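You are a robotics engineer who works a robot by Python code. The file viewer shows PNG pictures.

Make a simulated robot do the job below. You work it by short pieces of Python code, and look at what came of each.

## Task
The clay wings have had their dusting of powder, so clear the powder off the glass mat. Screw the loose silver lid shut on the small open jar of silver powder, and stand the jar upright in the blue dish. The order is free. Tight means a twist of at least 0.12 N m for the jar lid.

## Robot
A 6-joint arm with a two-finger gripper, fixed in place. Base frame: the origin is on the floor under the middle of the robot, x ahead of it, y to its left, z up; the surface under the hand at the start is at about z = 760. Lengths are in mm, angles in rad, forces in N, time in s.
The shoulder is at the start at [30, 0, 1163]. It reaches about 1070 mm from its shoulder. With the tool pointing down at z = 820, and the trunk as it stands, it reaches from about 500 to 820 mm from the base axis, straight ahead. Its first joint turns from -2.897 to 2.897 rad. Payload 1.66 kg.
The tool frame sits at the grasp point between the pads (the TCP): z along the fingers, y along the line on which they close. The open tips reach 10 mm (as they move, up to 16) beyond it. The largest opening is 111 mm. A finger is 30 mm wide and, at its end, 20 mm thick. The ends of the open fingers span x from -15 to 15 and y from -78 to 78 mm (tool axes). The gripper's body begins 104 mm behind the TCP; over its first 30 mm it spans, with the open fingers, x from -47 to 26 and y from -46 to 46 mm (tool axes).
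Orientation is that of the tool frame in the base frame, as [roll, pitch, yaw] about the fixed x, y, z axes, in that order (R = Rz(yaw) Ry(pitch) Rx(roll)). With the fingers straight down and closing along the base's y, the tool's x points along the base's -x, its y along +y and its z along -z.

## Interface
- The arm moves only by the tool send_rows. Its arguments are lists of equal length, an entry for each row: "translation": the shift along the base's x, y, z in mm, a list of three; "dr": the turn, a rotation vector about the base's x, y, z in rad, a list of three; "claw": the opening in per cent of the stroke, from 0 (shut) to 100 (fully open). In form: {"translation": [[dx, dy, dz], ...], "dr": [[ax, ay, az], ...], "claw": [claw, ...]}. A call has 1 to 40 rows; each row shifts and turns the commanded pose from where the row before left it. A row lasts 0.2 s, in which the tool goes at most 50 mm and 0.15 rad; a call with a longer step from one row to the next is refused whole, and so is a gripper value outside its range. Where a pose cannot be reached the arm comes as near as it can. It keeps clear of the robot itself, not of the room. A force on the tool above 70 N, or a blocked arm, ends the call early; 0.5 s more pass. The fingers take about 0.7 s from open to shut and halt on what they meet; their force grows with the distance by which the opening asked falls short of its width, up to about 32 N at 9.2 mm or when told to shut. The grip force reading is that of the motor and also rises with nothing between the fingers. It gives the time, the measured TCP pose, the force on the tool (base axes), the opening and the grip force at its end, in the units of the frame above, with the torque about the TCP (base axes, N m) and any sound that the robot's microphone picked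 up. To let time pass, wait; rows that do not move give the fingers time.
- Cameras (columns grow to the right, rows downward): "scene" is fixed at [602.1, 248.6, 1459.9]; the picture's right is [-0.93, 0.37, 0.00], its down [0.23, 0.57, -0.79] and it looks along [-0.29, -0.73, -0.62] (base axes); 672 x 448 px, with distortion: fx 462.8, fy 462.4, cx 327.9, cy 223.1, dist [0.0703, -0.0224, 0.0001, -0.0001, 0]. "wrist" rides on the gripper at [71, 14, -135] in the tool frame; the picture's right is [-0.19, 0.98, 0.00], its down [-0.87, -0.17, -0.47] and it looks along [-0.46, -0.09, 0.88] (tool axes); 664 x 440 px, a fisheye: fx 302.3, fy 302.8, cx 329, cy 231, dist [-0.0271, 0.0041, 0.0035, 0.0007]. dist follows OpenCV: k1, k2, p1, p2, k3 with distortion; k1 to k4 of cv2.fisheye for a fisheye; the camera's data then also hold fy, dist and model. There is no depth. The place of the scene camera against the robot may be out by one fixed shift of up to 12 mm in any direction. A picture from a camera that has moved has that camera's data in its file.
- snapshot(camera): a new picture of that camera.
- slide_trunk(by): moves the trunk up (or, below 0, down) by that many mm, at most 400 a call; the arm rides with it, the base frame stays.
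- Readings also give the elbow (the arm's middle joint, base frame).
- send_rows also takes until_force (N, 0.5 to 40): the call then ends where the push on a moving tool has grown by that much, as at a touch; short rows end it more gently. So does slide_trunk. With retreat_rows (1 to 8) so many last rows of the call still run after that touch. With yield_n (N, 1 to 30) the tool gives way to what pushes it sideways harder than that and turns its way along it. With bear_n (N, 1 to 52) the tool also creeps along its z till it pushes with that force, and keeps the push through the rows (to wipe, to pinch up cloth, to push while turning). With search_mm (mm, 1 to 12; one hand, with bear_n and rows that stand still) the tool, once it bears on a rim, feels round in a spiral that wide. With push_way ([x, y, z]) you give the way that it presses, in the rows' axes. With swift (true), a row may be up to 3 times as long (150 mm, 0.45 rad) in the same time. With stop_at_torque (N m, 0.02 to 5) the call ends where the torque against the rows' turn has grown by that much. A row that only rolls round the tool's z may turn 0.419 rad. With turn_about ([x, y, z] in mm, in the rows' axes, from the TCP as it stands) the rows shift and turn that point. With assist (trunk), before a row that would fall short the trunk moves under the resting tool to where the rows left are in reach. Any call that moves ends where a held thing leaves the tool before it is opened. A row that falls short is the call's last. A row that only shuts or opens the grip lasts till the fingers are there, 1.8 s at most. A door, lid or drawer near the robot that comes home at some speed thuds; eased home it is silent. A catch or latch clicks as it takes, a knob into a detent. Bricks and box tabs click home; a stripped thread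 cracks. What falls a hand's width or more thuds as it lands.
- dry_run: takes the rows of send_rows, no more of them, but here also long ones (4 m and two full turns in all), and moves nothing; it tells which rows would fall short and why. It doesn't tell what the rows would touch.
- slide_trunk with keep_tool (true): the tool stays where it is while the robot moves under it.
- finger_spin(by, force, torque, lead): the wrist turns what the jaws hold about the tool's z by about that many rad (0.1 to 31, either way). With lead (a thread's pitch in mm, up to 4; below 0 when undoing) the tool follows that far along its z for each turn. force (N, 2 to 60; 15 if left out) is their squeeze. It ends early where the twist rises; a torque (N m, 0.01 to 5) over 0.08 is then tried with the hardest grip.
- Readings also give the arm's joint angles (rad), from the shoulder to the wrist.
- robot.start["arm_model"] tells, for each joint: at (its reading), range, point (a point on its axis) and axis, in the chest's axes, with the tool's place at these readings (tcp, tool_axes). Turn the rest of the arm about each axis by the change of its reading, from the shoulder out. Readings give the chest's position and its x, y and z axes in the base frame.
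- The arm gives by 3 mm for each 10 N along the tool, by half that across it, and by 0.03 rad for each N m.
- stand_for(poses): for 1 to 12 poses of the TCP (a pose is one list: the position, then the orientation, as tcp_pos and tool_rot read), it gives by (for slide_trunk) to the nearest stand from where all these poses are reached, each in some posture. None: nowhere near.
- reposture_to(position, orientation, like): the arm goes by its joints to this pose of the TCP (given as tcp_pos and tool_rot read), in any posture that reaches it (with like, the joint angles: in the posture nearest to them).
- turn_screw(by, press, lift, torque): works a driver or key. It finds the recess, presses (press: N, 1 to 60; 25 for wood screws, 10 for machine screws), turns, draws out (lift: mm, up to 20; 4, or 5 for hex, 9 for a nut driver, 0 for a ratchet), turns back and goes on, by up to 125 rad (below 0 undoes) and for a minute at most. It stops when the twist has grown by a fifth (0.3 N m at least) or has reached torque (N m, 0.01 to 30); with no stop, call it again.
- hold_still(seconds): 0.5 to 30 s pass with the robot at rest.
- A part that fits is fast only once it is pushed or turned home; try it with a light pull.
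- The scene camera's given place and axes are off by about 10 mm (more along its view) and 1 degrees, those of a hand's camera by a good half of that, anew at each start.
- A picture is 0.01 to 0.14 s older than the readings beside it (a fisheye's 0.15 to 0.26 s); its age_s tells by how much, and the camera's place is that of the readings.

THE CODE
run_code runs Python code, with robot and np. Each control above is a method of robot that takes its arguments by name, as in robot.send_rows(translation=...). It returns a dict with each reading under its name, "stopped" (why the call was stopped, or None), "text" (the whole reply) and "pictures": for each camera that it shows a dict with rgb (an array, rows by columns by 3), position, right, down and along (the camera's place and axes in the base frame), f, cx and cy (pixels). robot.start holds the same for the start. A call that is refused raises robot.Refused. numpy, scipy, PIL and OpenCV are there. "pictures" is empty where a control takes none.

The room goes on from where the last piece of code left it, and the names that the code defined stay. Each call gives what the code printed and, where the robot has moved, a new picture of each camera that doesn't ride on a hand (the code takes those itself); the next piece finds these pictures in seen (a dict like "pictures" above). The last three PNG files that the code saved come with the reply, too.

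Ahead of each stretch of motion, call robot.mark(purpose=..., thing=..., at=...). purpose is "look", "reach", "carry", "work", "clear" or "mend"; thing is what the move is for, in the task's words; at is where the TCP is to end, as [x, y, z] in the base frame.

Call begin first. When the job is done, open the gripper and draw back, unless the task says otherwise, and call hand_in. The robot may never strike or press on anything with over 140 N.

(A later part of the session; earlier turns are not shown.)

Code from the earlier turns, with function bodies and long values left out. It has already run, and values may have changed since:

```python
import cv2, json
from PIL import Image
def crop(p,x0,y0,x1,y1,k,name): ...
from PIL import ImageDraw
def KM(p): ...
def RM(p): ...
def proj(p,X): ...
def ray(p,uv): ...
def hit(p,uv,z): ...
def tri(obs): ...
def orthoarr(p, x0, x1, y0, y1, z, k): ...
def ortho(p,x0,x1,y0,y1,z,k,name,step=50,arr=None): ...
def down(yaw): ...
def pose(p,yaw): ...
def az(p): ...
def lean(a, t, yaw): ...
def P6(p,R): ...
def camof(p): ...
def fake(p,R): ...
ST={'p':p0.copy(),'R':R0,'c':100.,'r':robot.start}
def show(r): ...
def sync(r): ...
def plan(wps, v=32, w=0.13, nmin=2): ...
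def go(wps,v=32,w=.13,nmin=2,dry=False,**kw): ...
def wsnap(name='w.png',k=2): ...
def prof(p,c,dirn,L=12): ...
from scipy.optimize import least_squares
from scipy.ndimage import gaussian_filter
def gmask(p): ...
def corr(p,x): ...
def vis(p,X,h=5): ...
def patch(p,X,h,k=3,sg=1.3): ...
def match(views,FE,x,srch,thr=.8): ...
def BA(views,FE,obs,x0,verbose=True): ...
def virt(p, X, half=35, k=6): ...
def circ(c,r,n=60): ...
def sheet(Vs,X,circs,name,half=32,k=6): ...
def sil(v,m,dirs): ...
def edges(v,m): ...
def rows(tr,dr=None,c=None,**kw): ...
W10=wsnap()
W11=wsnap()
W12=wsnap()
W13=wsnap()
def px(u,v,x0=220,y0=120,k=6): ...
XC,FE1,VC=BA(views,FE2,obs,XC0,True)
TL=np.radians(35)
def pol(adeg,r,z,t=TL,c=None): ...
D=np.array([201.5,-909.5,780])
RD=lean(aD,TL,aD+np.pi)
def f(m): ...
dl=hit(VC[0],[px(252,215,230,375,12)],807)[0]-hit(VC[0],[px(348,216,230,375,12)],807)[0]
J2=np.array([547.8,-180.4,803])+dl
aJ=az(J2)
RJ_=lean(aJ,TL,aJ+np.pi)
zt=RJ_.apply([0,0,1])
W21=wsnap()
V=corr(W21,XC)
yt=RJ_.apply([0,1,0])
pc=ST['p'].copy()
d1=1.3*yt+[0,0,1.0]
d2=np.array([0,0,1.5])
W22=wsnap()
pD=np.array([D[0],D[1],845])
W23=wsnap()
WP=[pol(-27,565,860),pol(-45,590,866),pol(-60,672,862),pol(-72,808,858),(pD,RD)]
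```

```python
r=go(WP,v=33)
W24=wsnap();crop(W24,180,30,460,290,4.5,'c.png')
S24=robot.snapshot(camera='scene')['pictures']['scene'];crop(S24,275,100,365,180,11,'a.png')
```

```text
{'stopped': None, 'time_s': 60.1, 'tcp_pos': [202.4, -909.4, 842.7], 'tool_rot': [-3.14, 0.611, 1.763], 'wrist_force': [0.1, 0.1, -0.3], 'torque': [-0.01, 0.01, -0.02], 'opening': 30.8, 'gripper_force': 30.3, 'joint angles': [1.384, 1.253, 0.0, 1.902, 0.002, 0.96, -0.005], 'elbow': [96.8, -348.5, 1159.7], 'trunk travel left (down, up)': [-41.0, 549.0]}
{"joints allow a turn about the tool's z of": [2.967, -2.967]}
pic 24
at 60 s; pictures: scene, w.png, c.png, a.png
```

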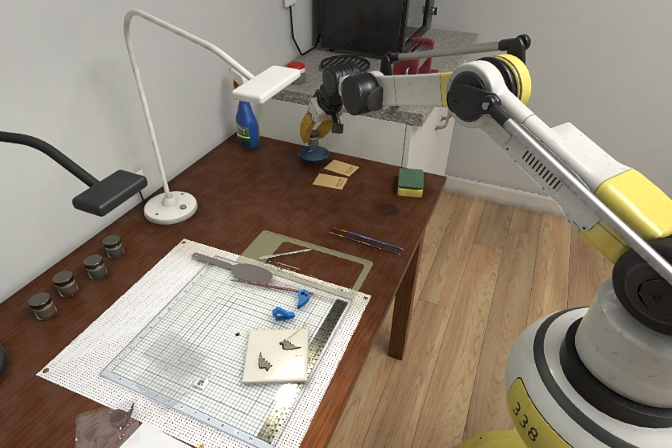

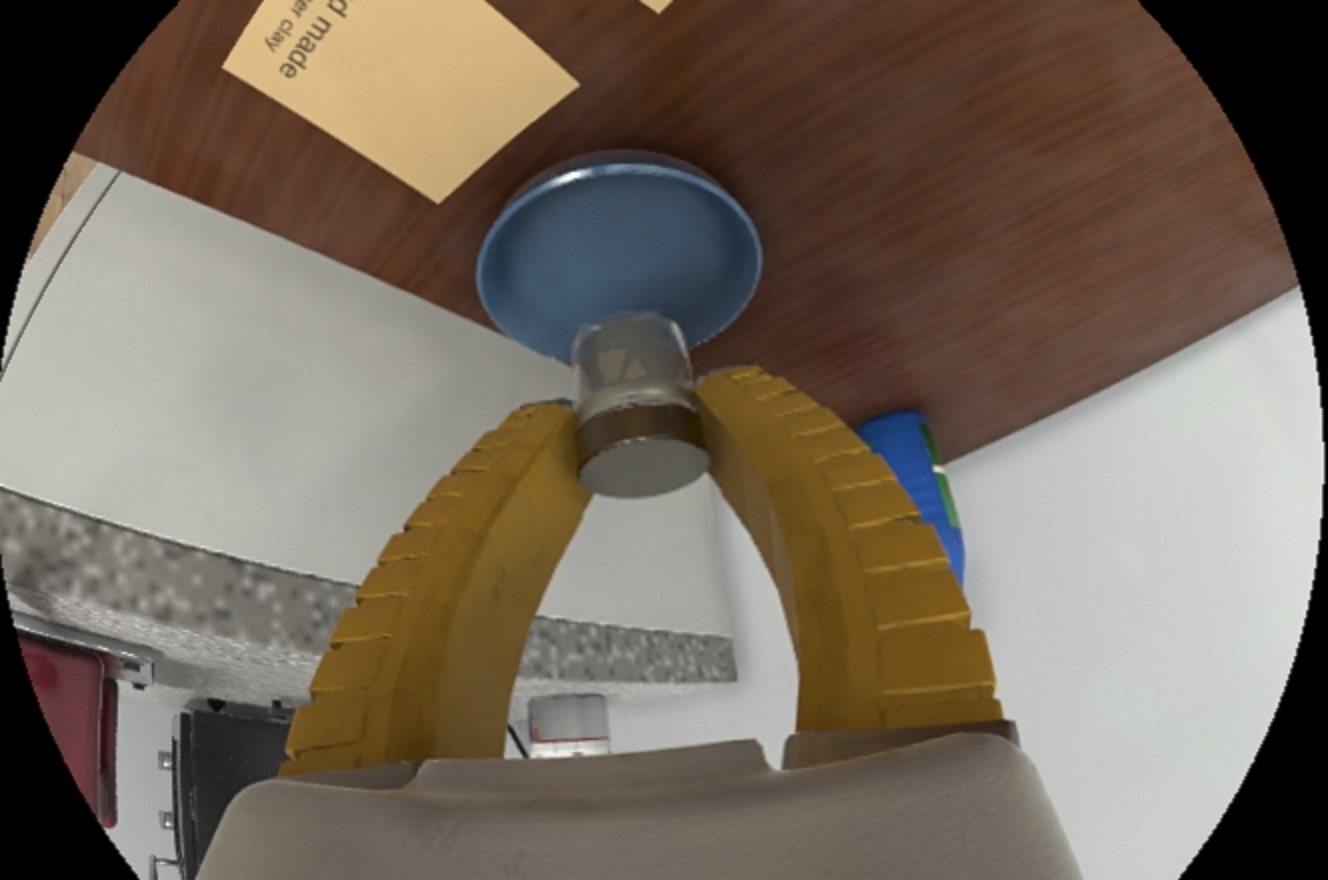

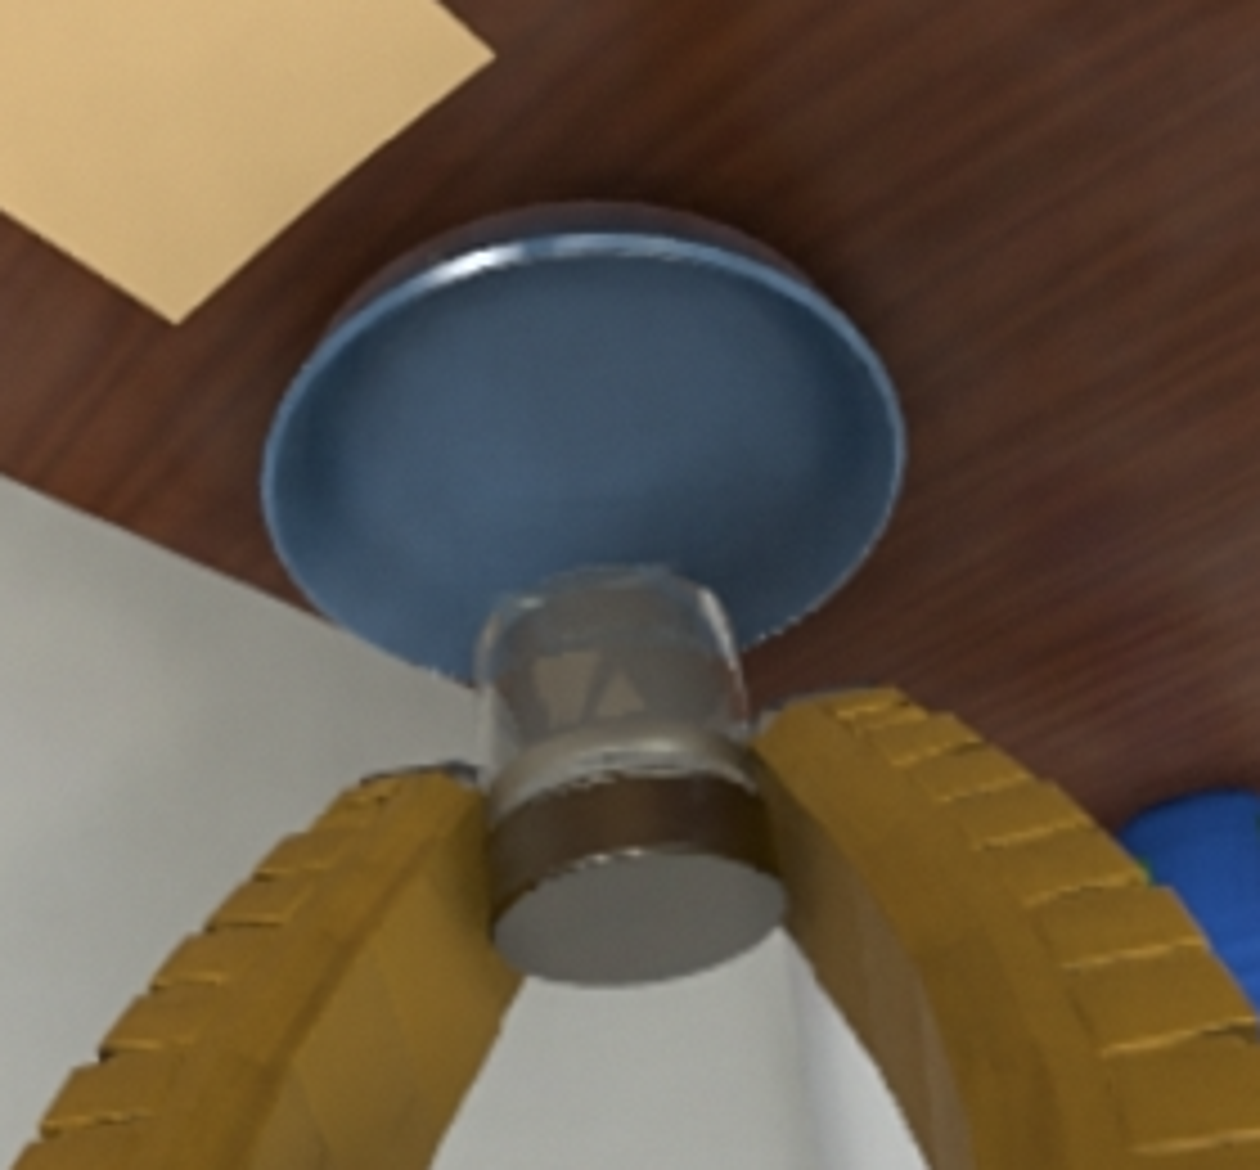

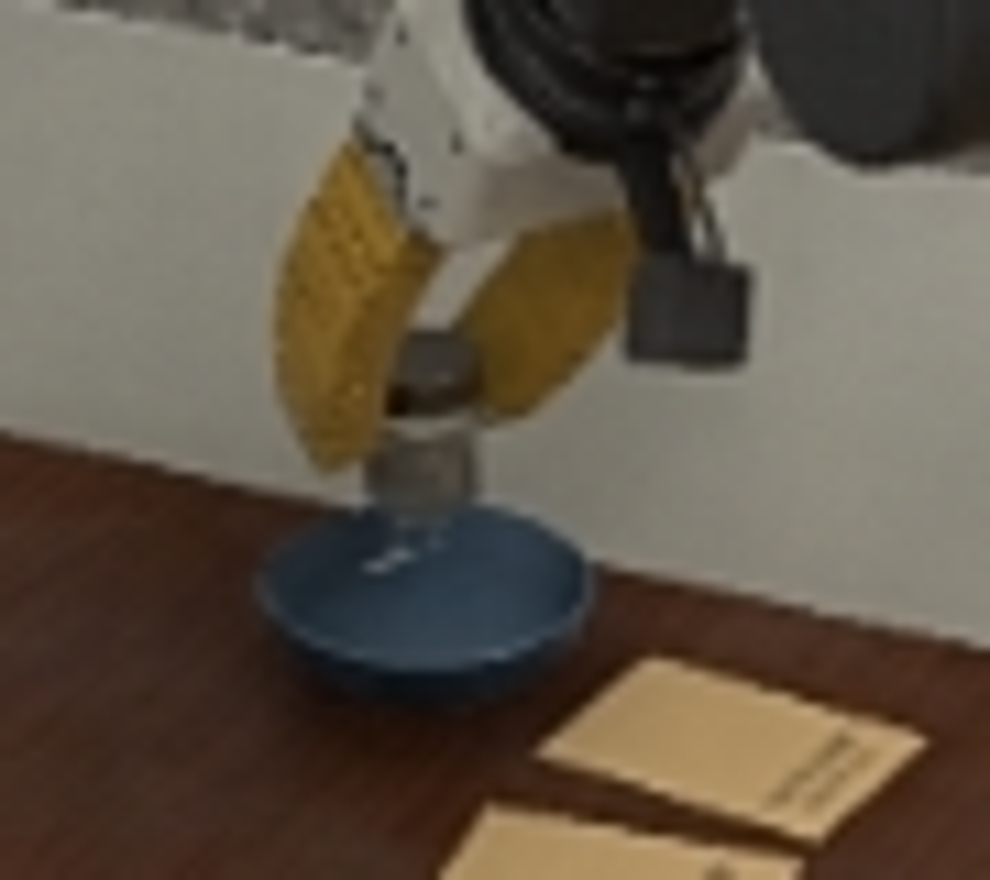

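```python
V=corr(W24,XC);pts=np.array([px(u,v,180,30,4.5) for u,v in [(262,480),(300,370),(400,283),(500,240),(600,233),(700,243),(800,285),(880,370),(905,450),(885,535),(820,608),(300,595),(400,665)]])
for z in (778,780,782,784):
    P=hit(V,pts,z)[:,:2];s=least_squares(lambda m:np.linalg.norm(P-m[:2],axis=1)-m[2],[200,-910,45]);print(z,s.x.round(1),np.abs(s.fun).max().round(1))
print(hit(V,[px(580,85,0,0,2),px(438,204,0,0,2),px(222,68,0,0,2)],760.5),FE1['card4'])
def f(m):
    a=proj(V,circ(m,16.75,200))*4.5-[180*4.5-2.25,30*4.5-2.25]
    return [a[:,0].min()-495,a[:,0].max()-788,a[:,1].min()-848,a[:,1].max()-986]
s=least_squares(f,[202,-909,848]);print(s.x,s.fun,W24['tcp'])
```

```text
778 [ 199.5 -915.2   46.6] 0.8
780 [ 199.4 -913.2   45.9] 0.8
782 [ 199.3 -911.1   45.3] 0.8
784 [ 199.2 -909.1   44.6] 0.8
[[ 190.60646498 -851.81191108  760.5       ]
 [ 143.40241157 -888.55955287  760.5       ]
 [  91.50117847 -822.19743356  760.5       ]] [ 184.05085743 -846.18611386  760.18106615]
[ 201.05094995 -912.78905794  847.06292133] [-0.530657    0.53597914  1.04926774 -1.26713435] [ 202.4 -909.4  842.7]
at 60 s; pictures: none, as the robot has not moved
```

```python
tr=[[-.4,0,-3],[-.4,0,-5],[-.4,0,-5],[-.3,0,-5],[0,0,-5],[0,0,-4],[0,0,-3],[0,0,-2]]+[[0,0,-1.4]]*13
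robot.mark(purpose='carry',thing='jar of silver powder',at=[200.5,-909.5,802])
r=rows(tr,until_force=3)
W25=wsnap();crop(W25,180,30,460,290,4.5,'c.png')
```

```text
time_s: 64.5
tcp_pos: [199.3, -911.4, 799.4]
tool_rot: [-3.14, 0.611, 1.763]
wrist_force: [0.4, -0.1, 0.6]
torque: [-0.01, 0.04, 0.02]
opening: 30.8
gripper_force: 30.3
joint angles: [1.388, 1.323, 0.0, 1.96, 0.003, 0.96, -0.009]
joints allow a turn about the tool's z of: [2.967, -2.967]
chest position: [0.1, -0.1, 1042.9]
stopped in row 20: the force on the tool changed by as much as was asked; the commanded pose now lies on the row's line, as far along as the tool got
pic 25
at 65 s; pictures: scene, w.png, c.png
```

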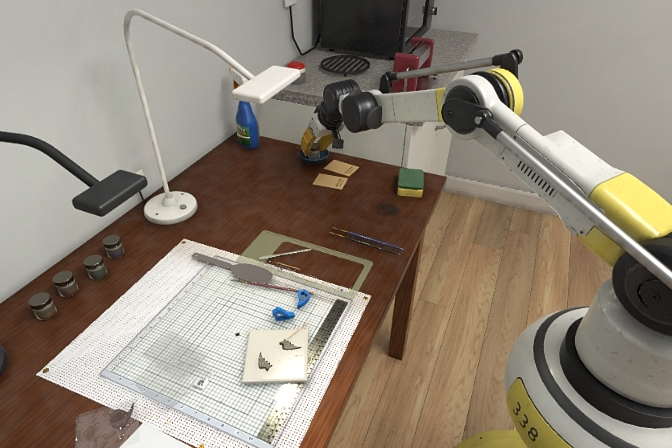

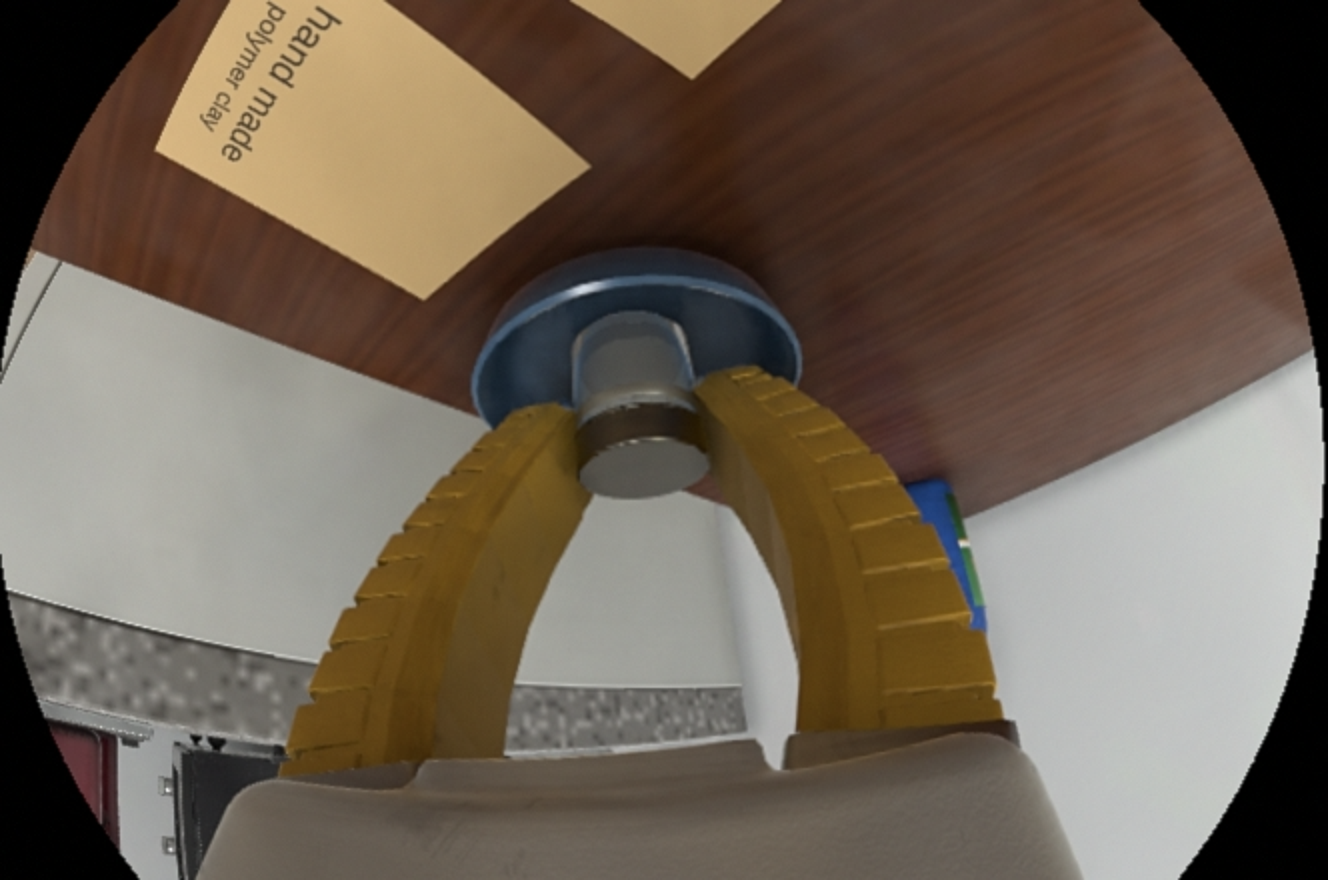

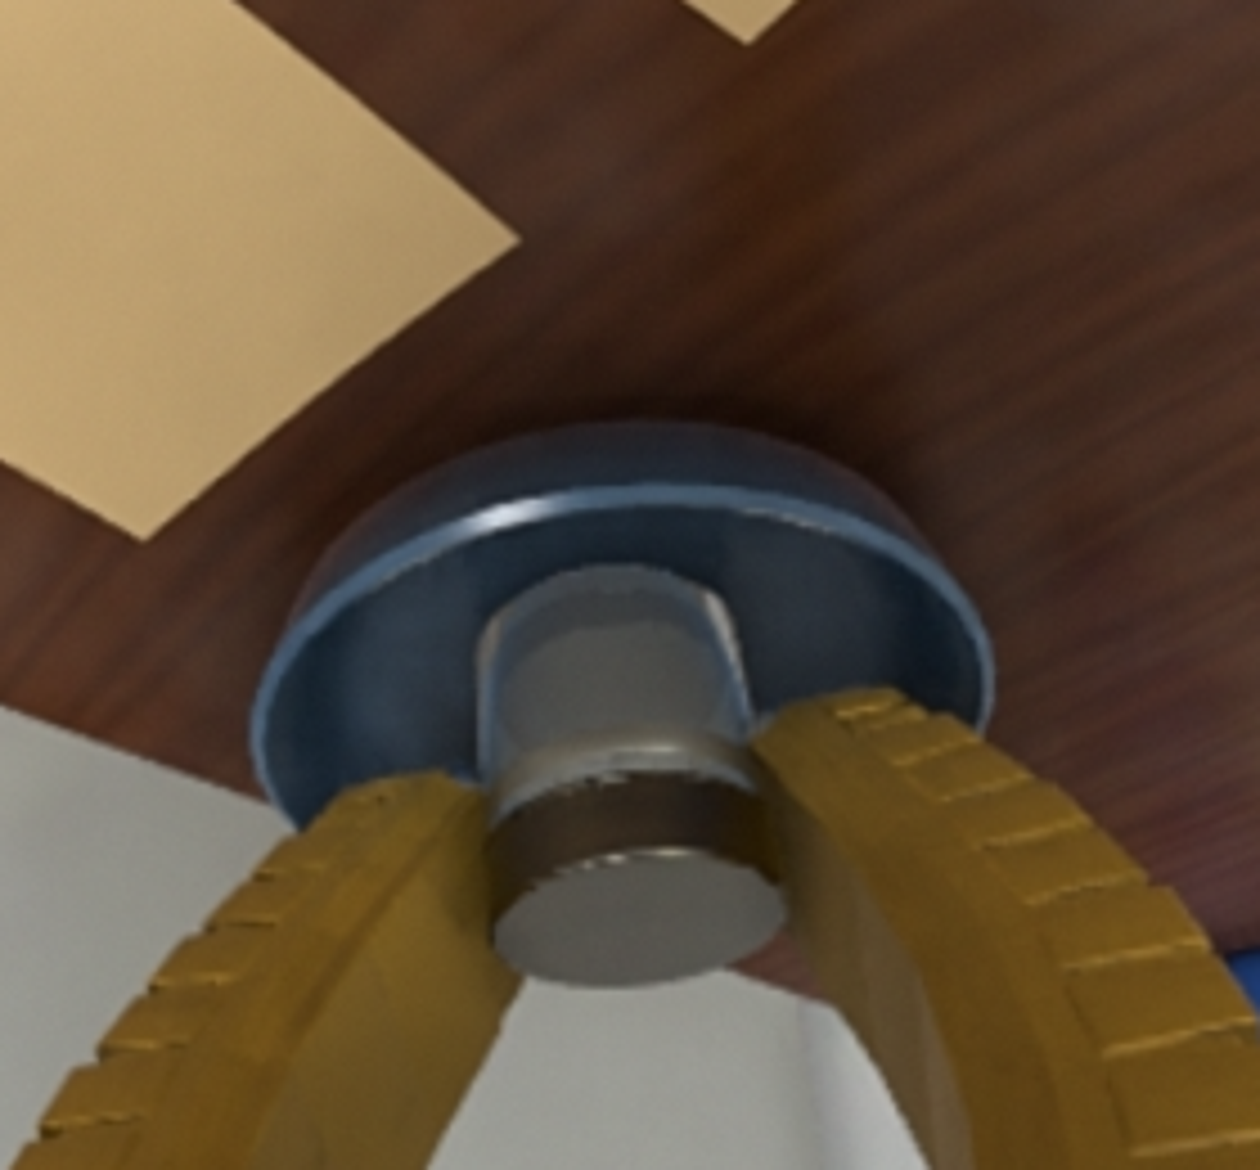

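```python
SP=np.array([tri([(VC[0],px(*a,270,120,6)),(VC[1],px(*b,0,0,2))])[0] for a,b in [((768,400),(273,208)),((923,410),(291,120)),((921,297),(200,111)),((777,289),(186,192))]]);print(SP,SP.mean(0),np.linalg.norm(SP-np.roll(SP,1,0),axis=1))
ims=[np.array(ortho(VC[i],-80,80,-760,-600,788,3.5,'t.png',20)) for i in (0,1)]+[np.array(ortho(VC[i],-80,80,-760,-600,760,3.5,'t.png',20)) for i in (0,1)]
Image.fromarray(np.vstack([np.hstack(ims[:2]),np.hstack(ims[2:])])).save('a.png')
ims=[np.array(ortho(v,570,790,-420,-200,765,2.3,'t.png',20)) for v in (VC[0],VC[5],corr(W10,XC),corr(W11,XC),corr(W12,XC),corr(W13,XC))]
Image.fromarray(np.vstack([np.hstack(ims[:3]),np.hstack(ims[3:])])).save('b.png')
crop(W10,350,0,570,130,6,'c.png')
```

```text
[[  60.8 -647.3  788.2]
 [   4.9 -611.4  791.6]
 [ -41.9 -693.6  792.2]
 [  12.3 -730.8  787.9]] [   9.025 -670.775  789.975] [96.56391666 66.52202643 94.59090865 65.87844868]
at 65 s; pictures: t.png, b.png, c.png
```

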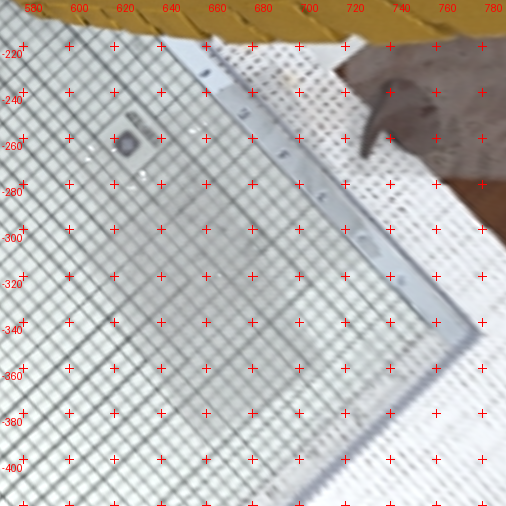

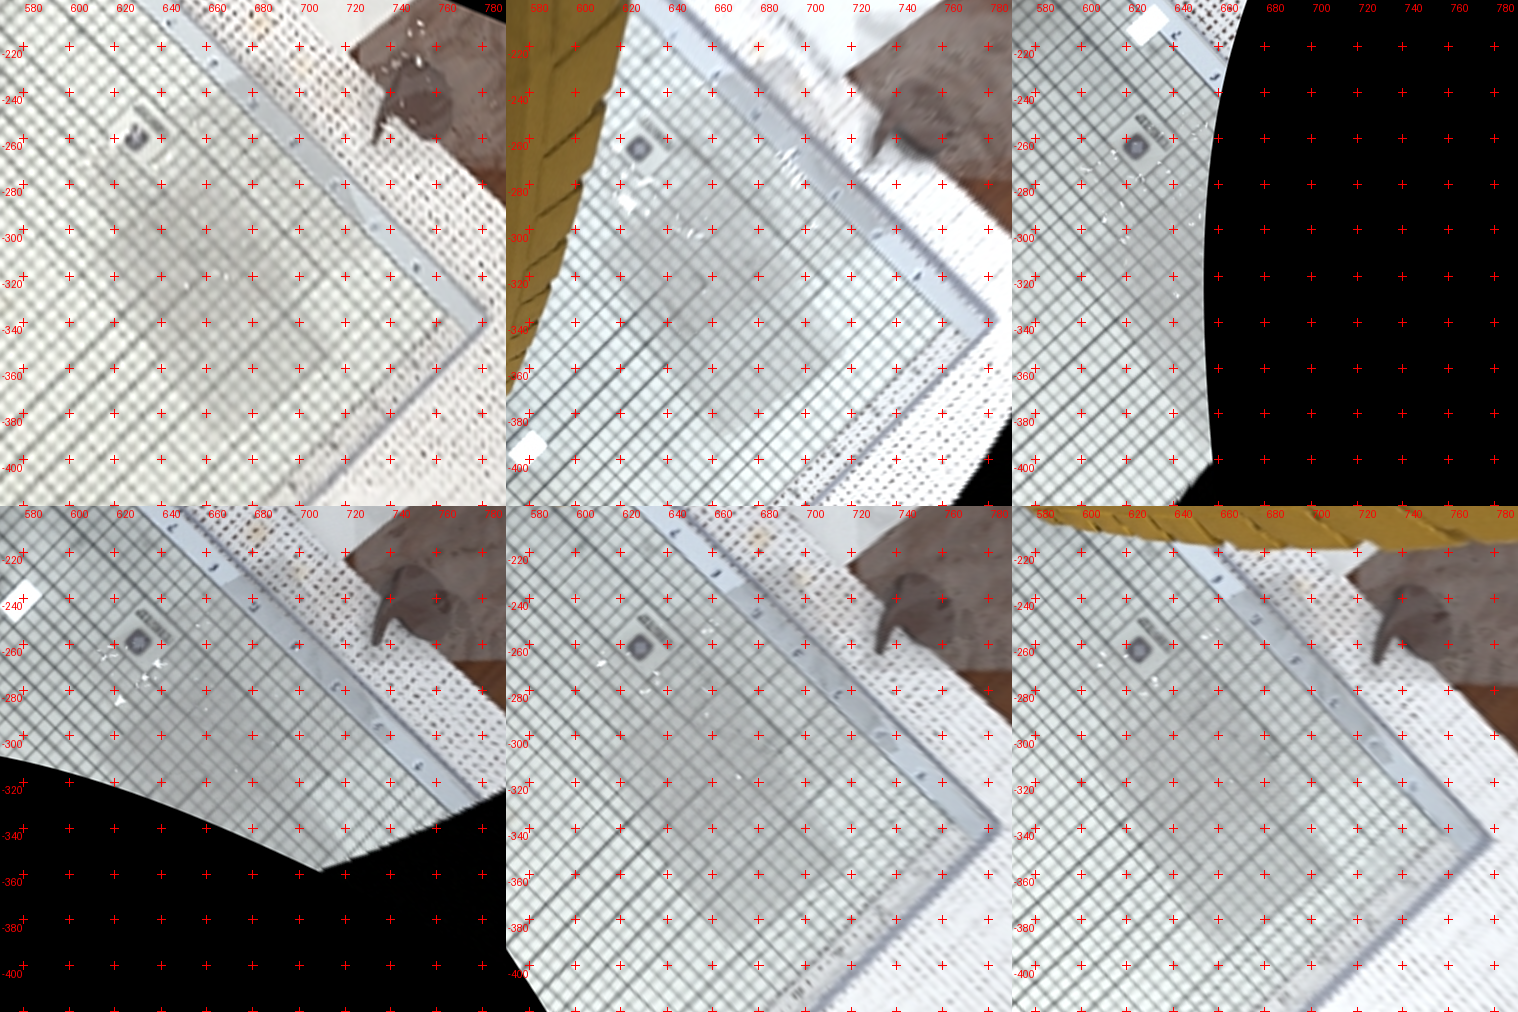

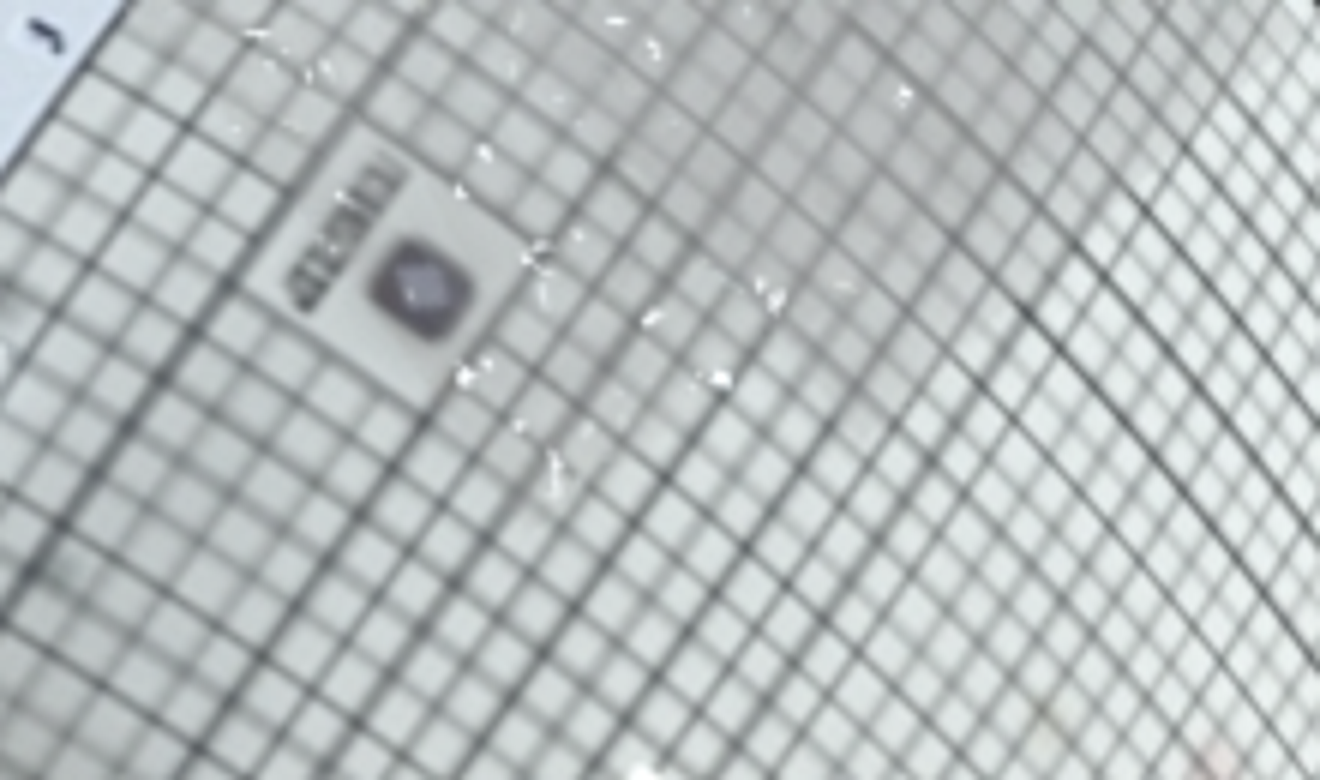

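```python
AM=np.radians(-46.3);eu=np.array([np.cos(AM),np.sin(AM),0]);ev=np.array([-np.sin(AM),np.cos(AM),0]);PC=np.array([662,-325,765.5])
def matmap(v,u0=-150,u1=130,v0=-140,v1=140,k=2.5):
    U,Vv=np.meshgrid(np.arange(u0,u1,1/k),np.arange(v1,v0,-1/k));uv=proj(v,PC+U.ravel()[:,None]*eu+Vv.ravel()[:,None]*ev).astype(np.float32)
    return cv2.remap(np.asarray(v['rgb']).astype(np.float32),uv[:,0].reshape(U.shape),uv[:,1].reshape(U.shape),cv2.INTER_CUBIC)
def enh(v,u0=-150,u1=130,v0=-140,v1=140,k=2.5,sg=2.5,lo=.68,hi=1.08):
    g=gaussian_filter(matmap(v,u0,u1,v0,v1,k).mean(2),sg*k);g/=np.percentile(g[g>50],70)
    im=Image.fromarray((np.clip((g-lo)/(hi-lo),0,1)*255).astype(np.uint8)).convert('RGB');Dw=ImageDraw.Draw(im)
    for u in range(-400,400,20):
        Dw.text(((u-u0)*k,0),str(u),fill=(255,0,0));Dw.text((0,(v1-u)*k),str(u),fill=(255,0,0))
        for w in range(-400,400,20): Dw.ellipse([(u-u0)*k-1,(v1-w)*k-1,(u-u0)*k+1,(v1-w)*k+1],fill=(255,0,0))
    return np.array(im)
SA=dict(VC[0]);SA['rgb']=np.mean([np.asarray(robot.snapshot(camera='scene')['pictures']['scene']['rgb']).astype(float) for i in range(2)]+[np.asarray(S24['rgb']).astype(float)],0)
Image.fromarray(np.vstack([np.hstack([enh(SA),enh(VC[5])]),np.hstack([enh(corr(W12,XC)),enh(VC[4])])])).save('a.png')
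Image.fromarray(enh(SA,-260,130,-290,110,2.6)).save('b.png')
Image.fromarray(np.clip((np.hstack([matmap(corr(W11,XC)),matmap(VC[4])])-110)*2,0,255).astype(np.uint8)).save('c.png')
```

```text
at 65 s; pictures: a.png, b.png, c.png
```

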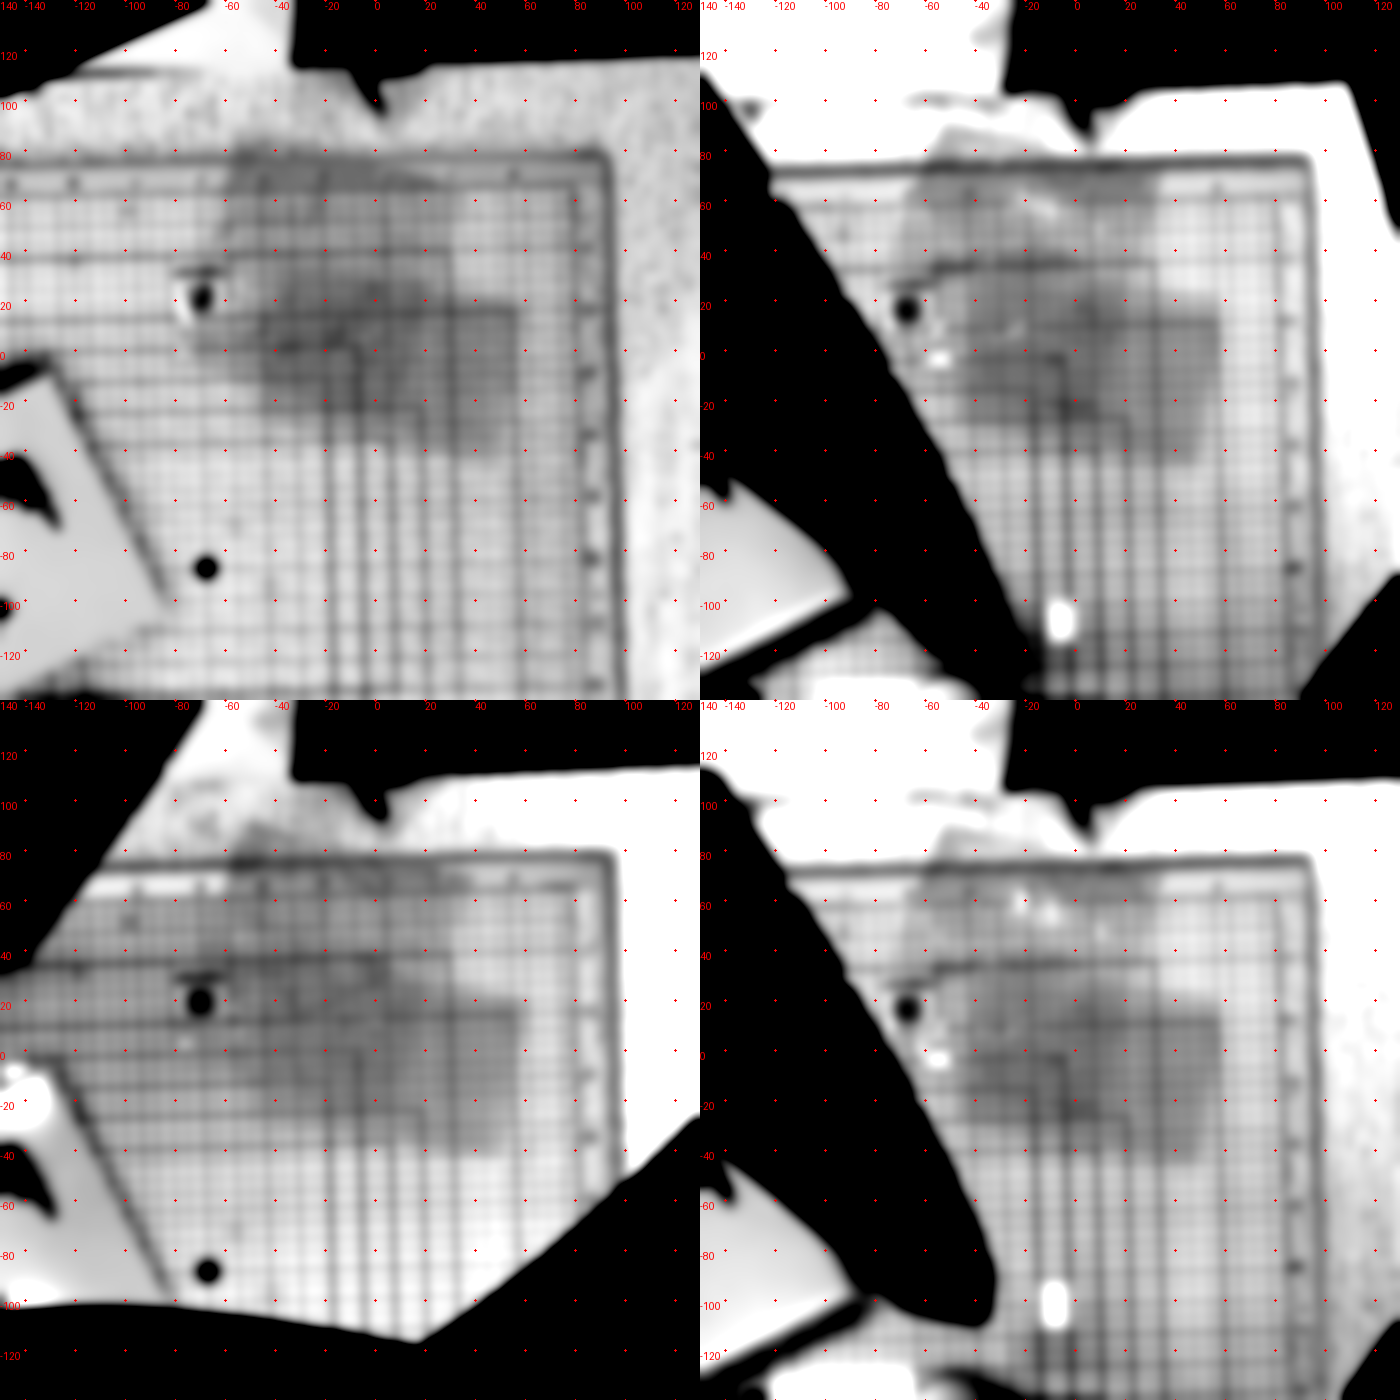

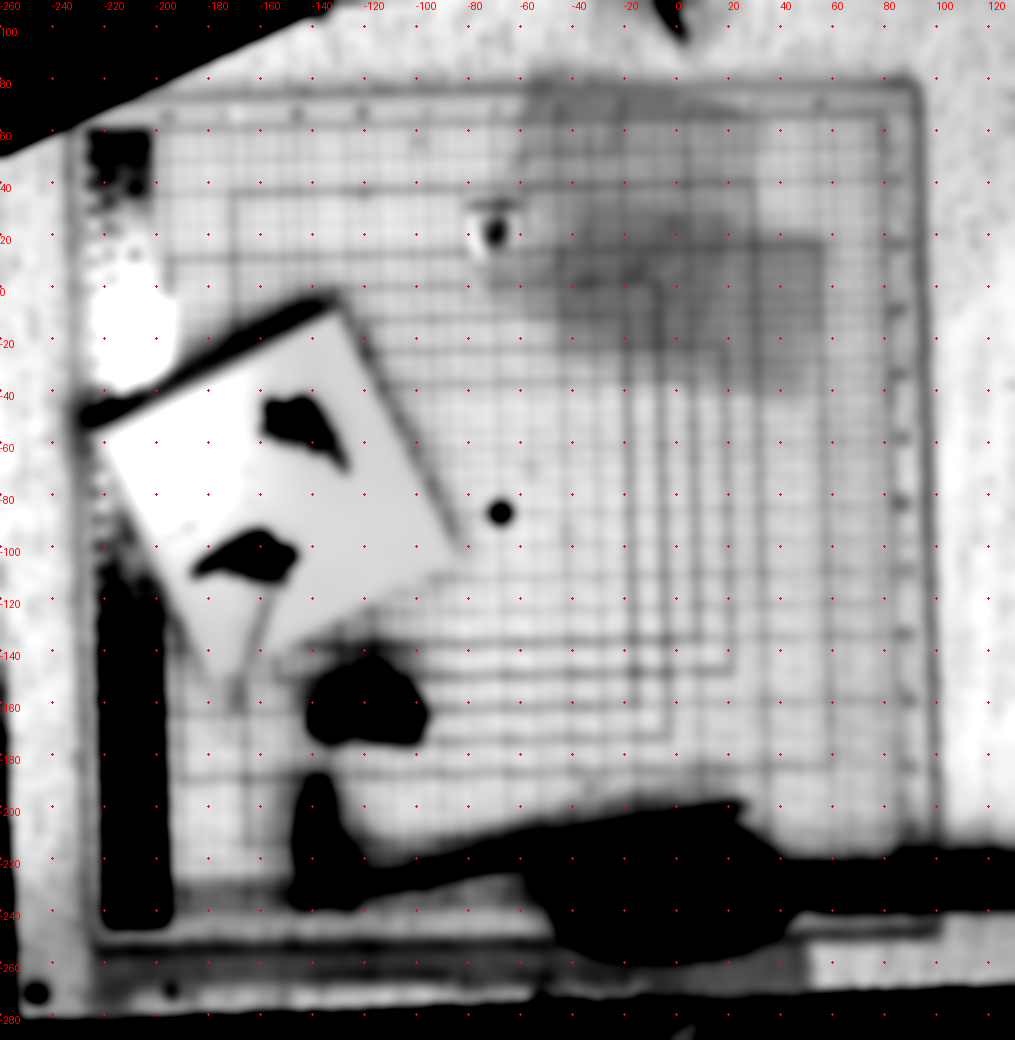

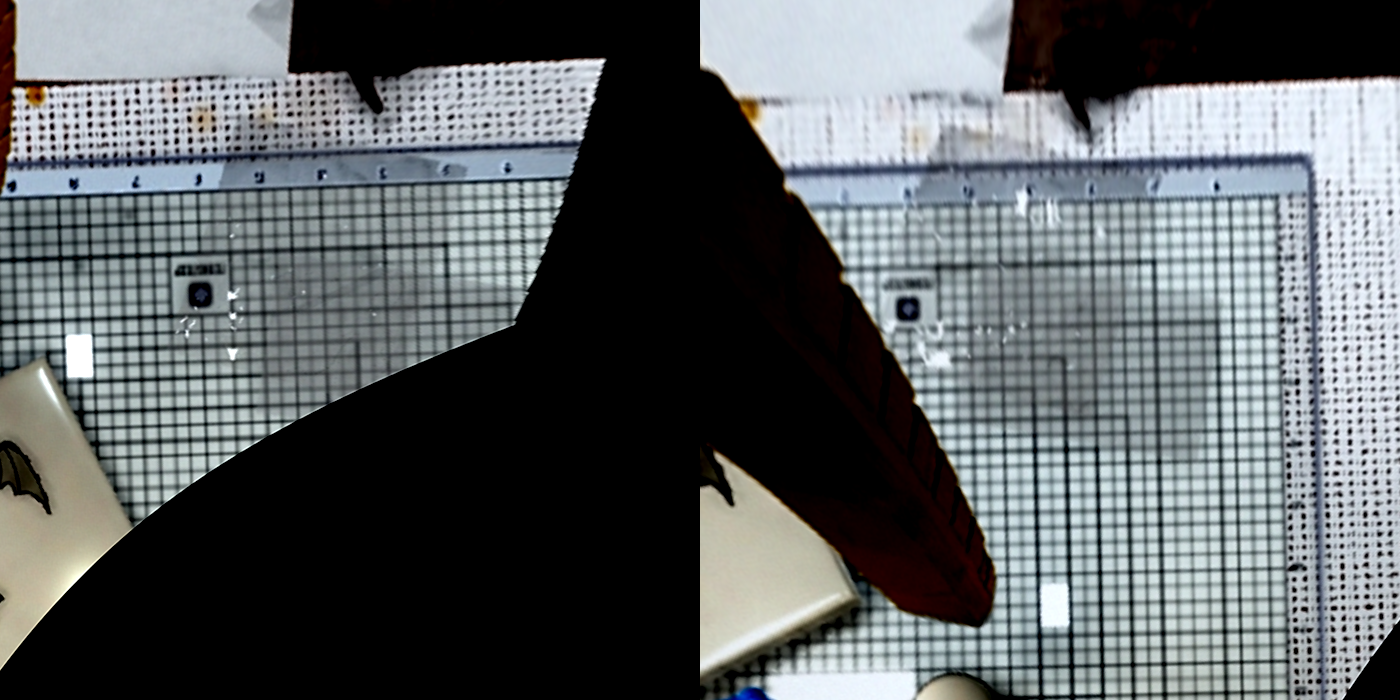

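```python
zt=RD.apply([0,0,1]);pc=ST['p'].copy();p1=pc-38*zt+[0,0,6]
robot.mark(purpose='clear',thing='jar of silver powder',at=p1.tolist())
r=rows([[0,0,0]],c=[41])
r=go([(p1,None,43)],v=14)
W26=wsnap('b.png')
YS=np.radians(59.5);SC=np.array([9,-671.5,786])
robot.mark(purpose='reach',thing='sponge',at=SC.tolist())
r=go([([130,-800,850],lean(az([130,-800]),np.radians(20),np.radians(83)),62),(SC+[0,0,42],down(YS),86)],v=34)
W27=wsnap()
V=corr(W27,XC);ortho(V,-80,100,-760,-580,790,5,'c.png',20)
```

```text
time_s: 65.3
tcp_pos: [199.4, -911.4, 799.4]
tool_rot: [-3.14, 0.611, 1.763]
wrist_force: [-0.6, -0.2, 0.0]
mean force: [0.07, 0.24, 0.68]
torque: [-0.01, -0.01, -0.02]
opening: 46.4
gripper_force: 1.2
joint angles: [1.388, 1.323, 0.0, 1.96, 0.003, 0.96, -0.009]
joints allow a turn about the tool's z of: [2.967, -2.967]
chest position: [0.1, -0.1, 1042.9]
{'stopped': None, 'time_s': 67.0, 'tcp_pos': [195.8, -888.6, 838.5], 'tool_rot': [-3.14, 0.611, 1.763], 'wrist_force': [-0.1, -0.2, 0.2], 'torque': [-0.01, 0.0, 0.02], 'opening': 46.4, 'gripper_force': 1.1, 'joint angles': [1.388, 1.18, 0.0, 2.0, 0.003, 0.96, -0.009], 'elbow': [94.8, -340.8, 1185.2], 'trunk travel left (down, up)': [-41.0, 549.0]}
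{"joints allow a turn about the tool's z of": [2.967, -2.967]}
pic 26
{'stopped': None, 'time_s': 69.7, 'tcp_pos': [10.2, -668.0, 827.7], 'tool_rot': [3.14, -0.001, 1.034], 'wrist_force': [1.2, -0.3, 0.0], 'torque': [-0.03, 0.03, -0.03], 'opening': 95.4, 'gripper_force': 0.2, 'joint angles': [1.602, 0.883, 0.0, 2.197, 0.002, 1.571, 0.504], 'elbow': [22.9, -288.5, 1281.1], 'trunk travel left (down, up)': [-41.0, 549.0]}
{"joints allow a turn about the tool's z of": [2.443, -3.491]}
pic 27
at 70 s; pictures: scene, b.png, w.png, c.png
```

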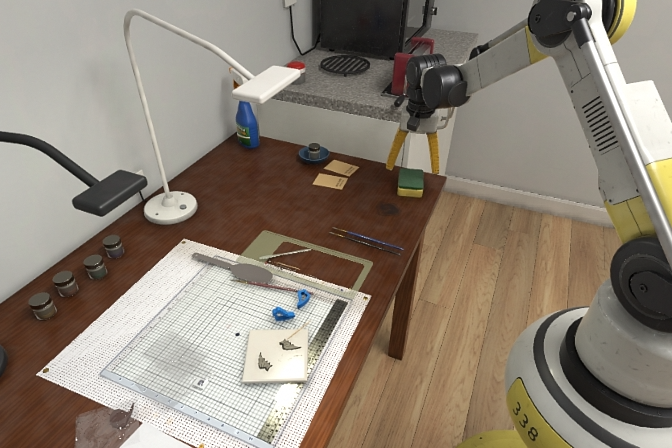

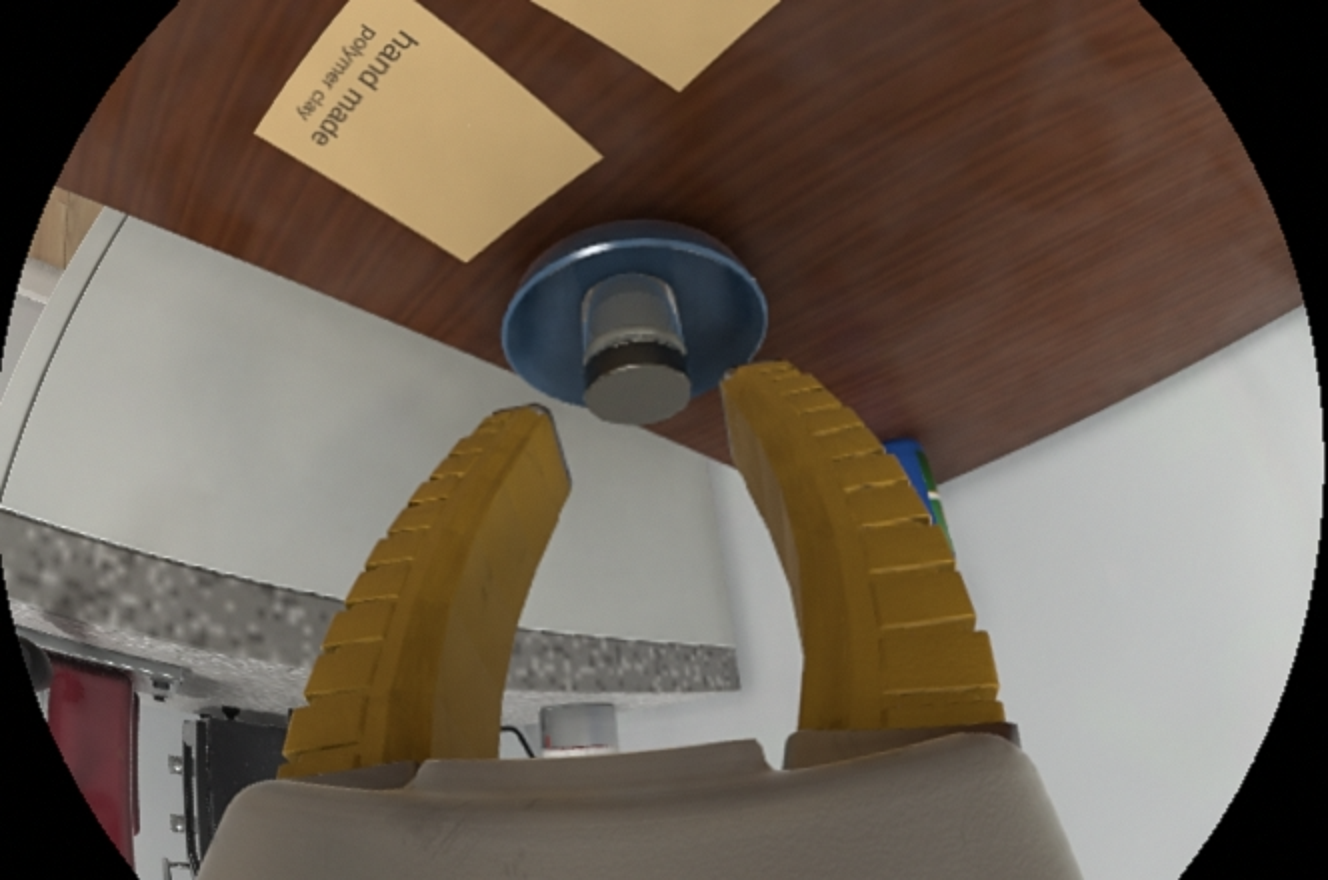

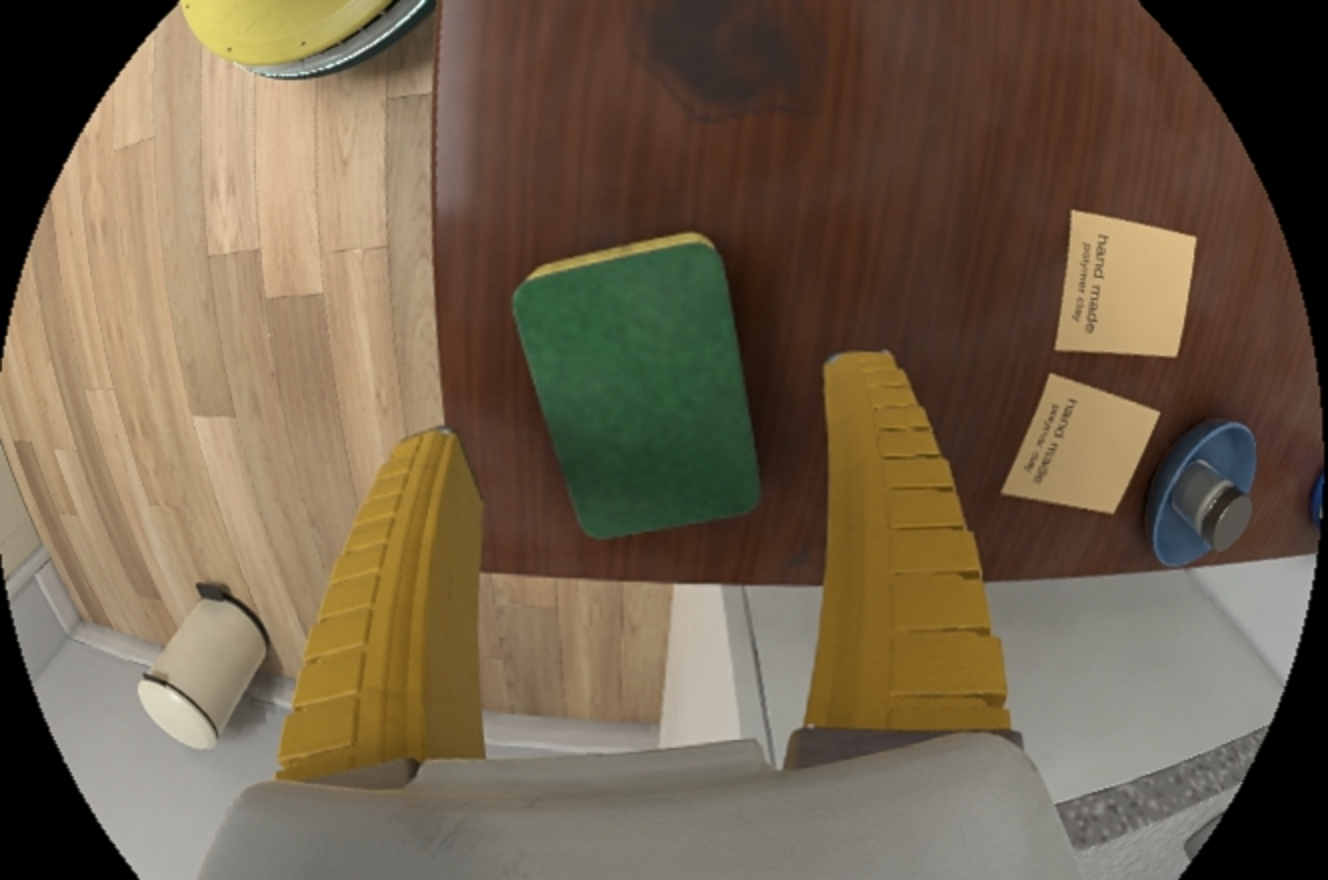

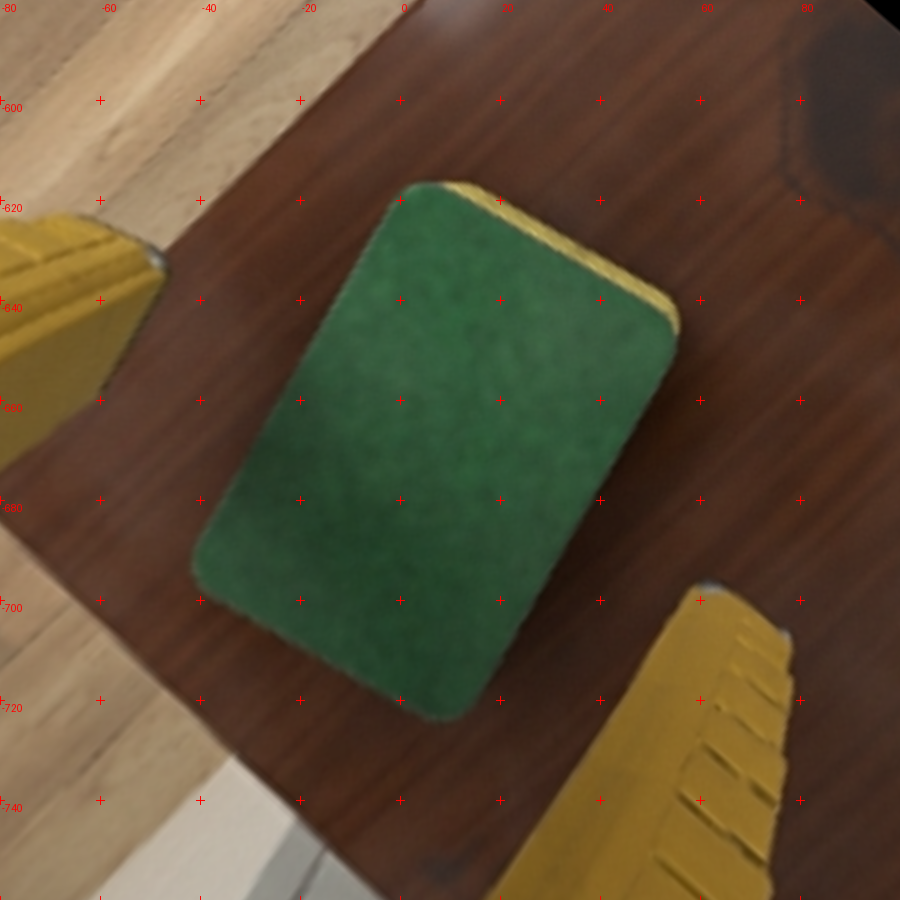

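```python
YS=np.radians(60.3);SC=np.array([7,-671,785])
robot.mark(purpose='reach',thing='sponge',at=SC.tolist())
r=go([(SC,down(YS),74)],v=14)
r=rows([[0,0,0],[0,0,0]],c=[60,0]);ST['p']=SC.astype(float);ST['R']=down(YS)
W28=wsnap()
crop(robot.snapshot(camera='scene')['pictures']['scene'],365,135,455,215,11,'a.png')
```

```text
{'stopped': None, 'time_s': 71.2, 'tcp_pos': [8.5, -668.1, 784.2], 'tool_rot': [3.139, 0.001, 1.044], 'wrist_force': [0.2, 0.5, -0.4], 'torque': [0.01, -0.02, 0.0], 'opening': 82.9, 'gripper_force': 0.7, 'joint angles': [1.604, 0.958, 0.0, 2.278, 0.002, 1.571, 0.494], 'elbow': [20.7, -305.1, 1260.0], 'trunk travel left (down, up)': [-41.0, 549.0]}
{"joints allow a turn about the tool's z of": [2.443, -3.491]}
time_s: 74.5
tcp_pos: [8.1, -668.3, 784.5]
tool_rot: [3.139, -0.001, 1.044]
wrist_force: [-0.6, 0.6, 0.4]
mean force: [0.15, 0.06, 0.53]
torque: [-0.03, 0.01, 0.0]
opening: 15.2
gripper_force: 29.1
joint angles: [1.606, 0.958, 0.0, 2.276, 0.002, 1.571, 0.492]
joints allow a turn about the tool's z of: [2.443, -3.491]
chest position: [0.1, -0.1, 1042.9]
pic 28
at 74 s; pictures: scene, w.png, a.png
```

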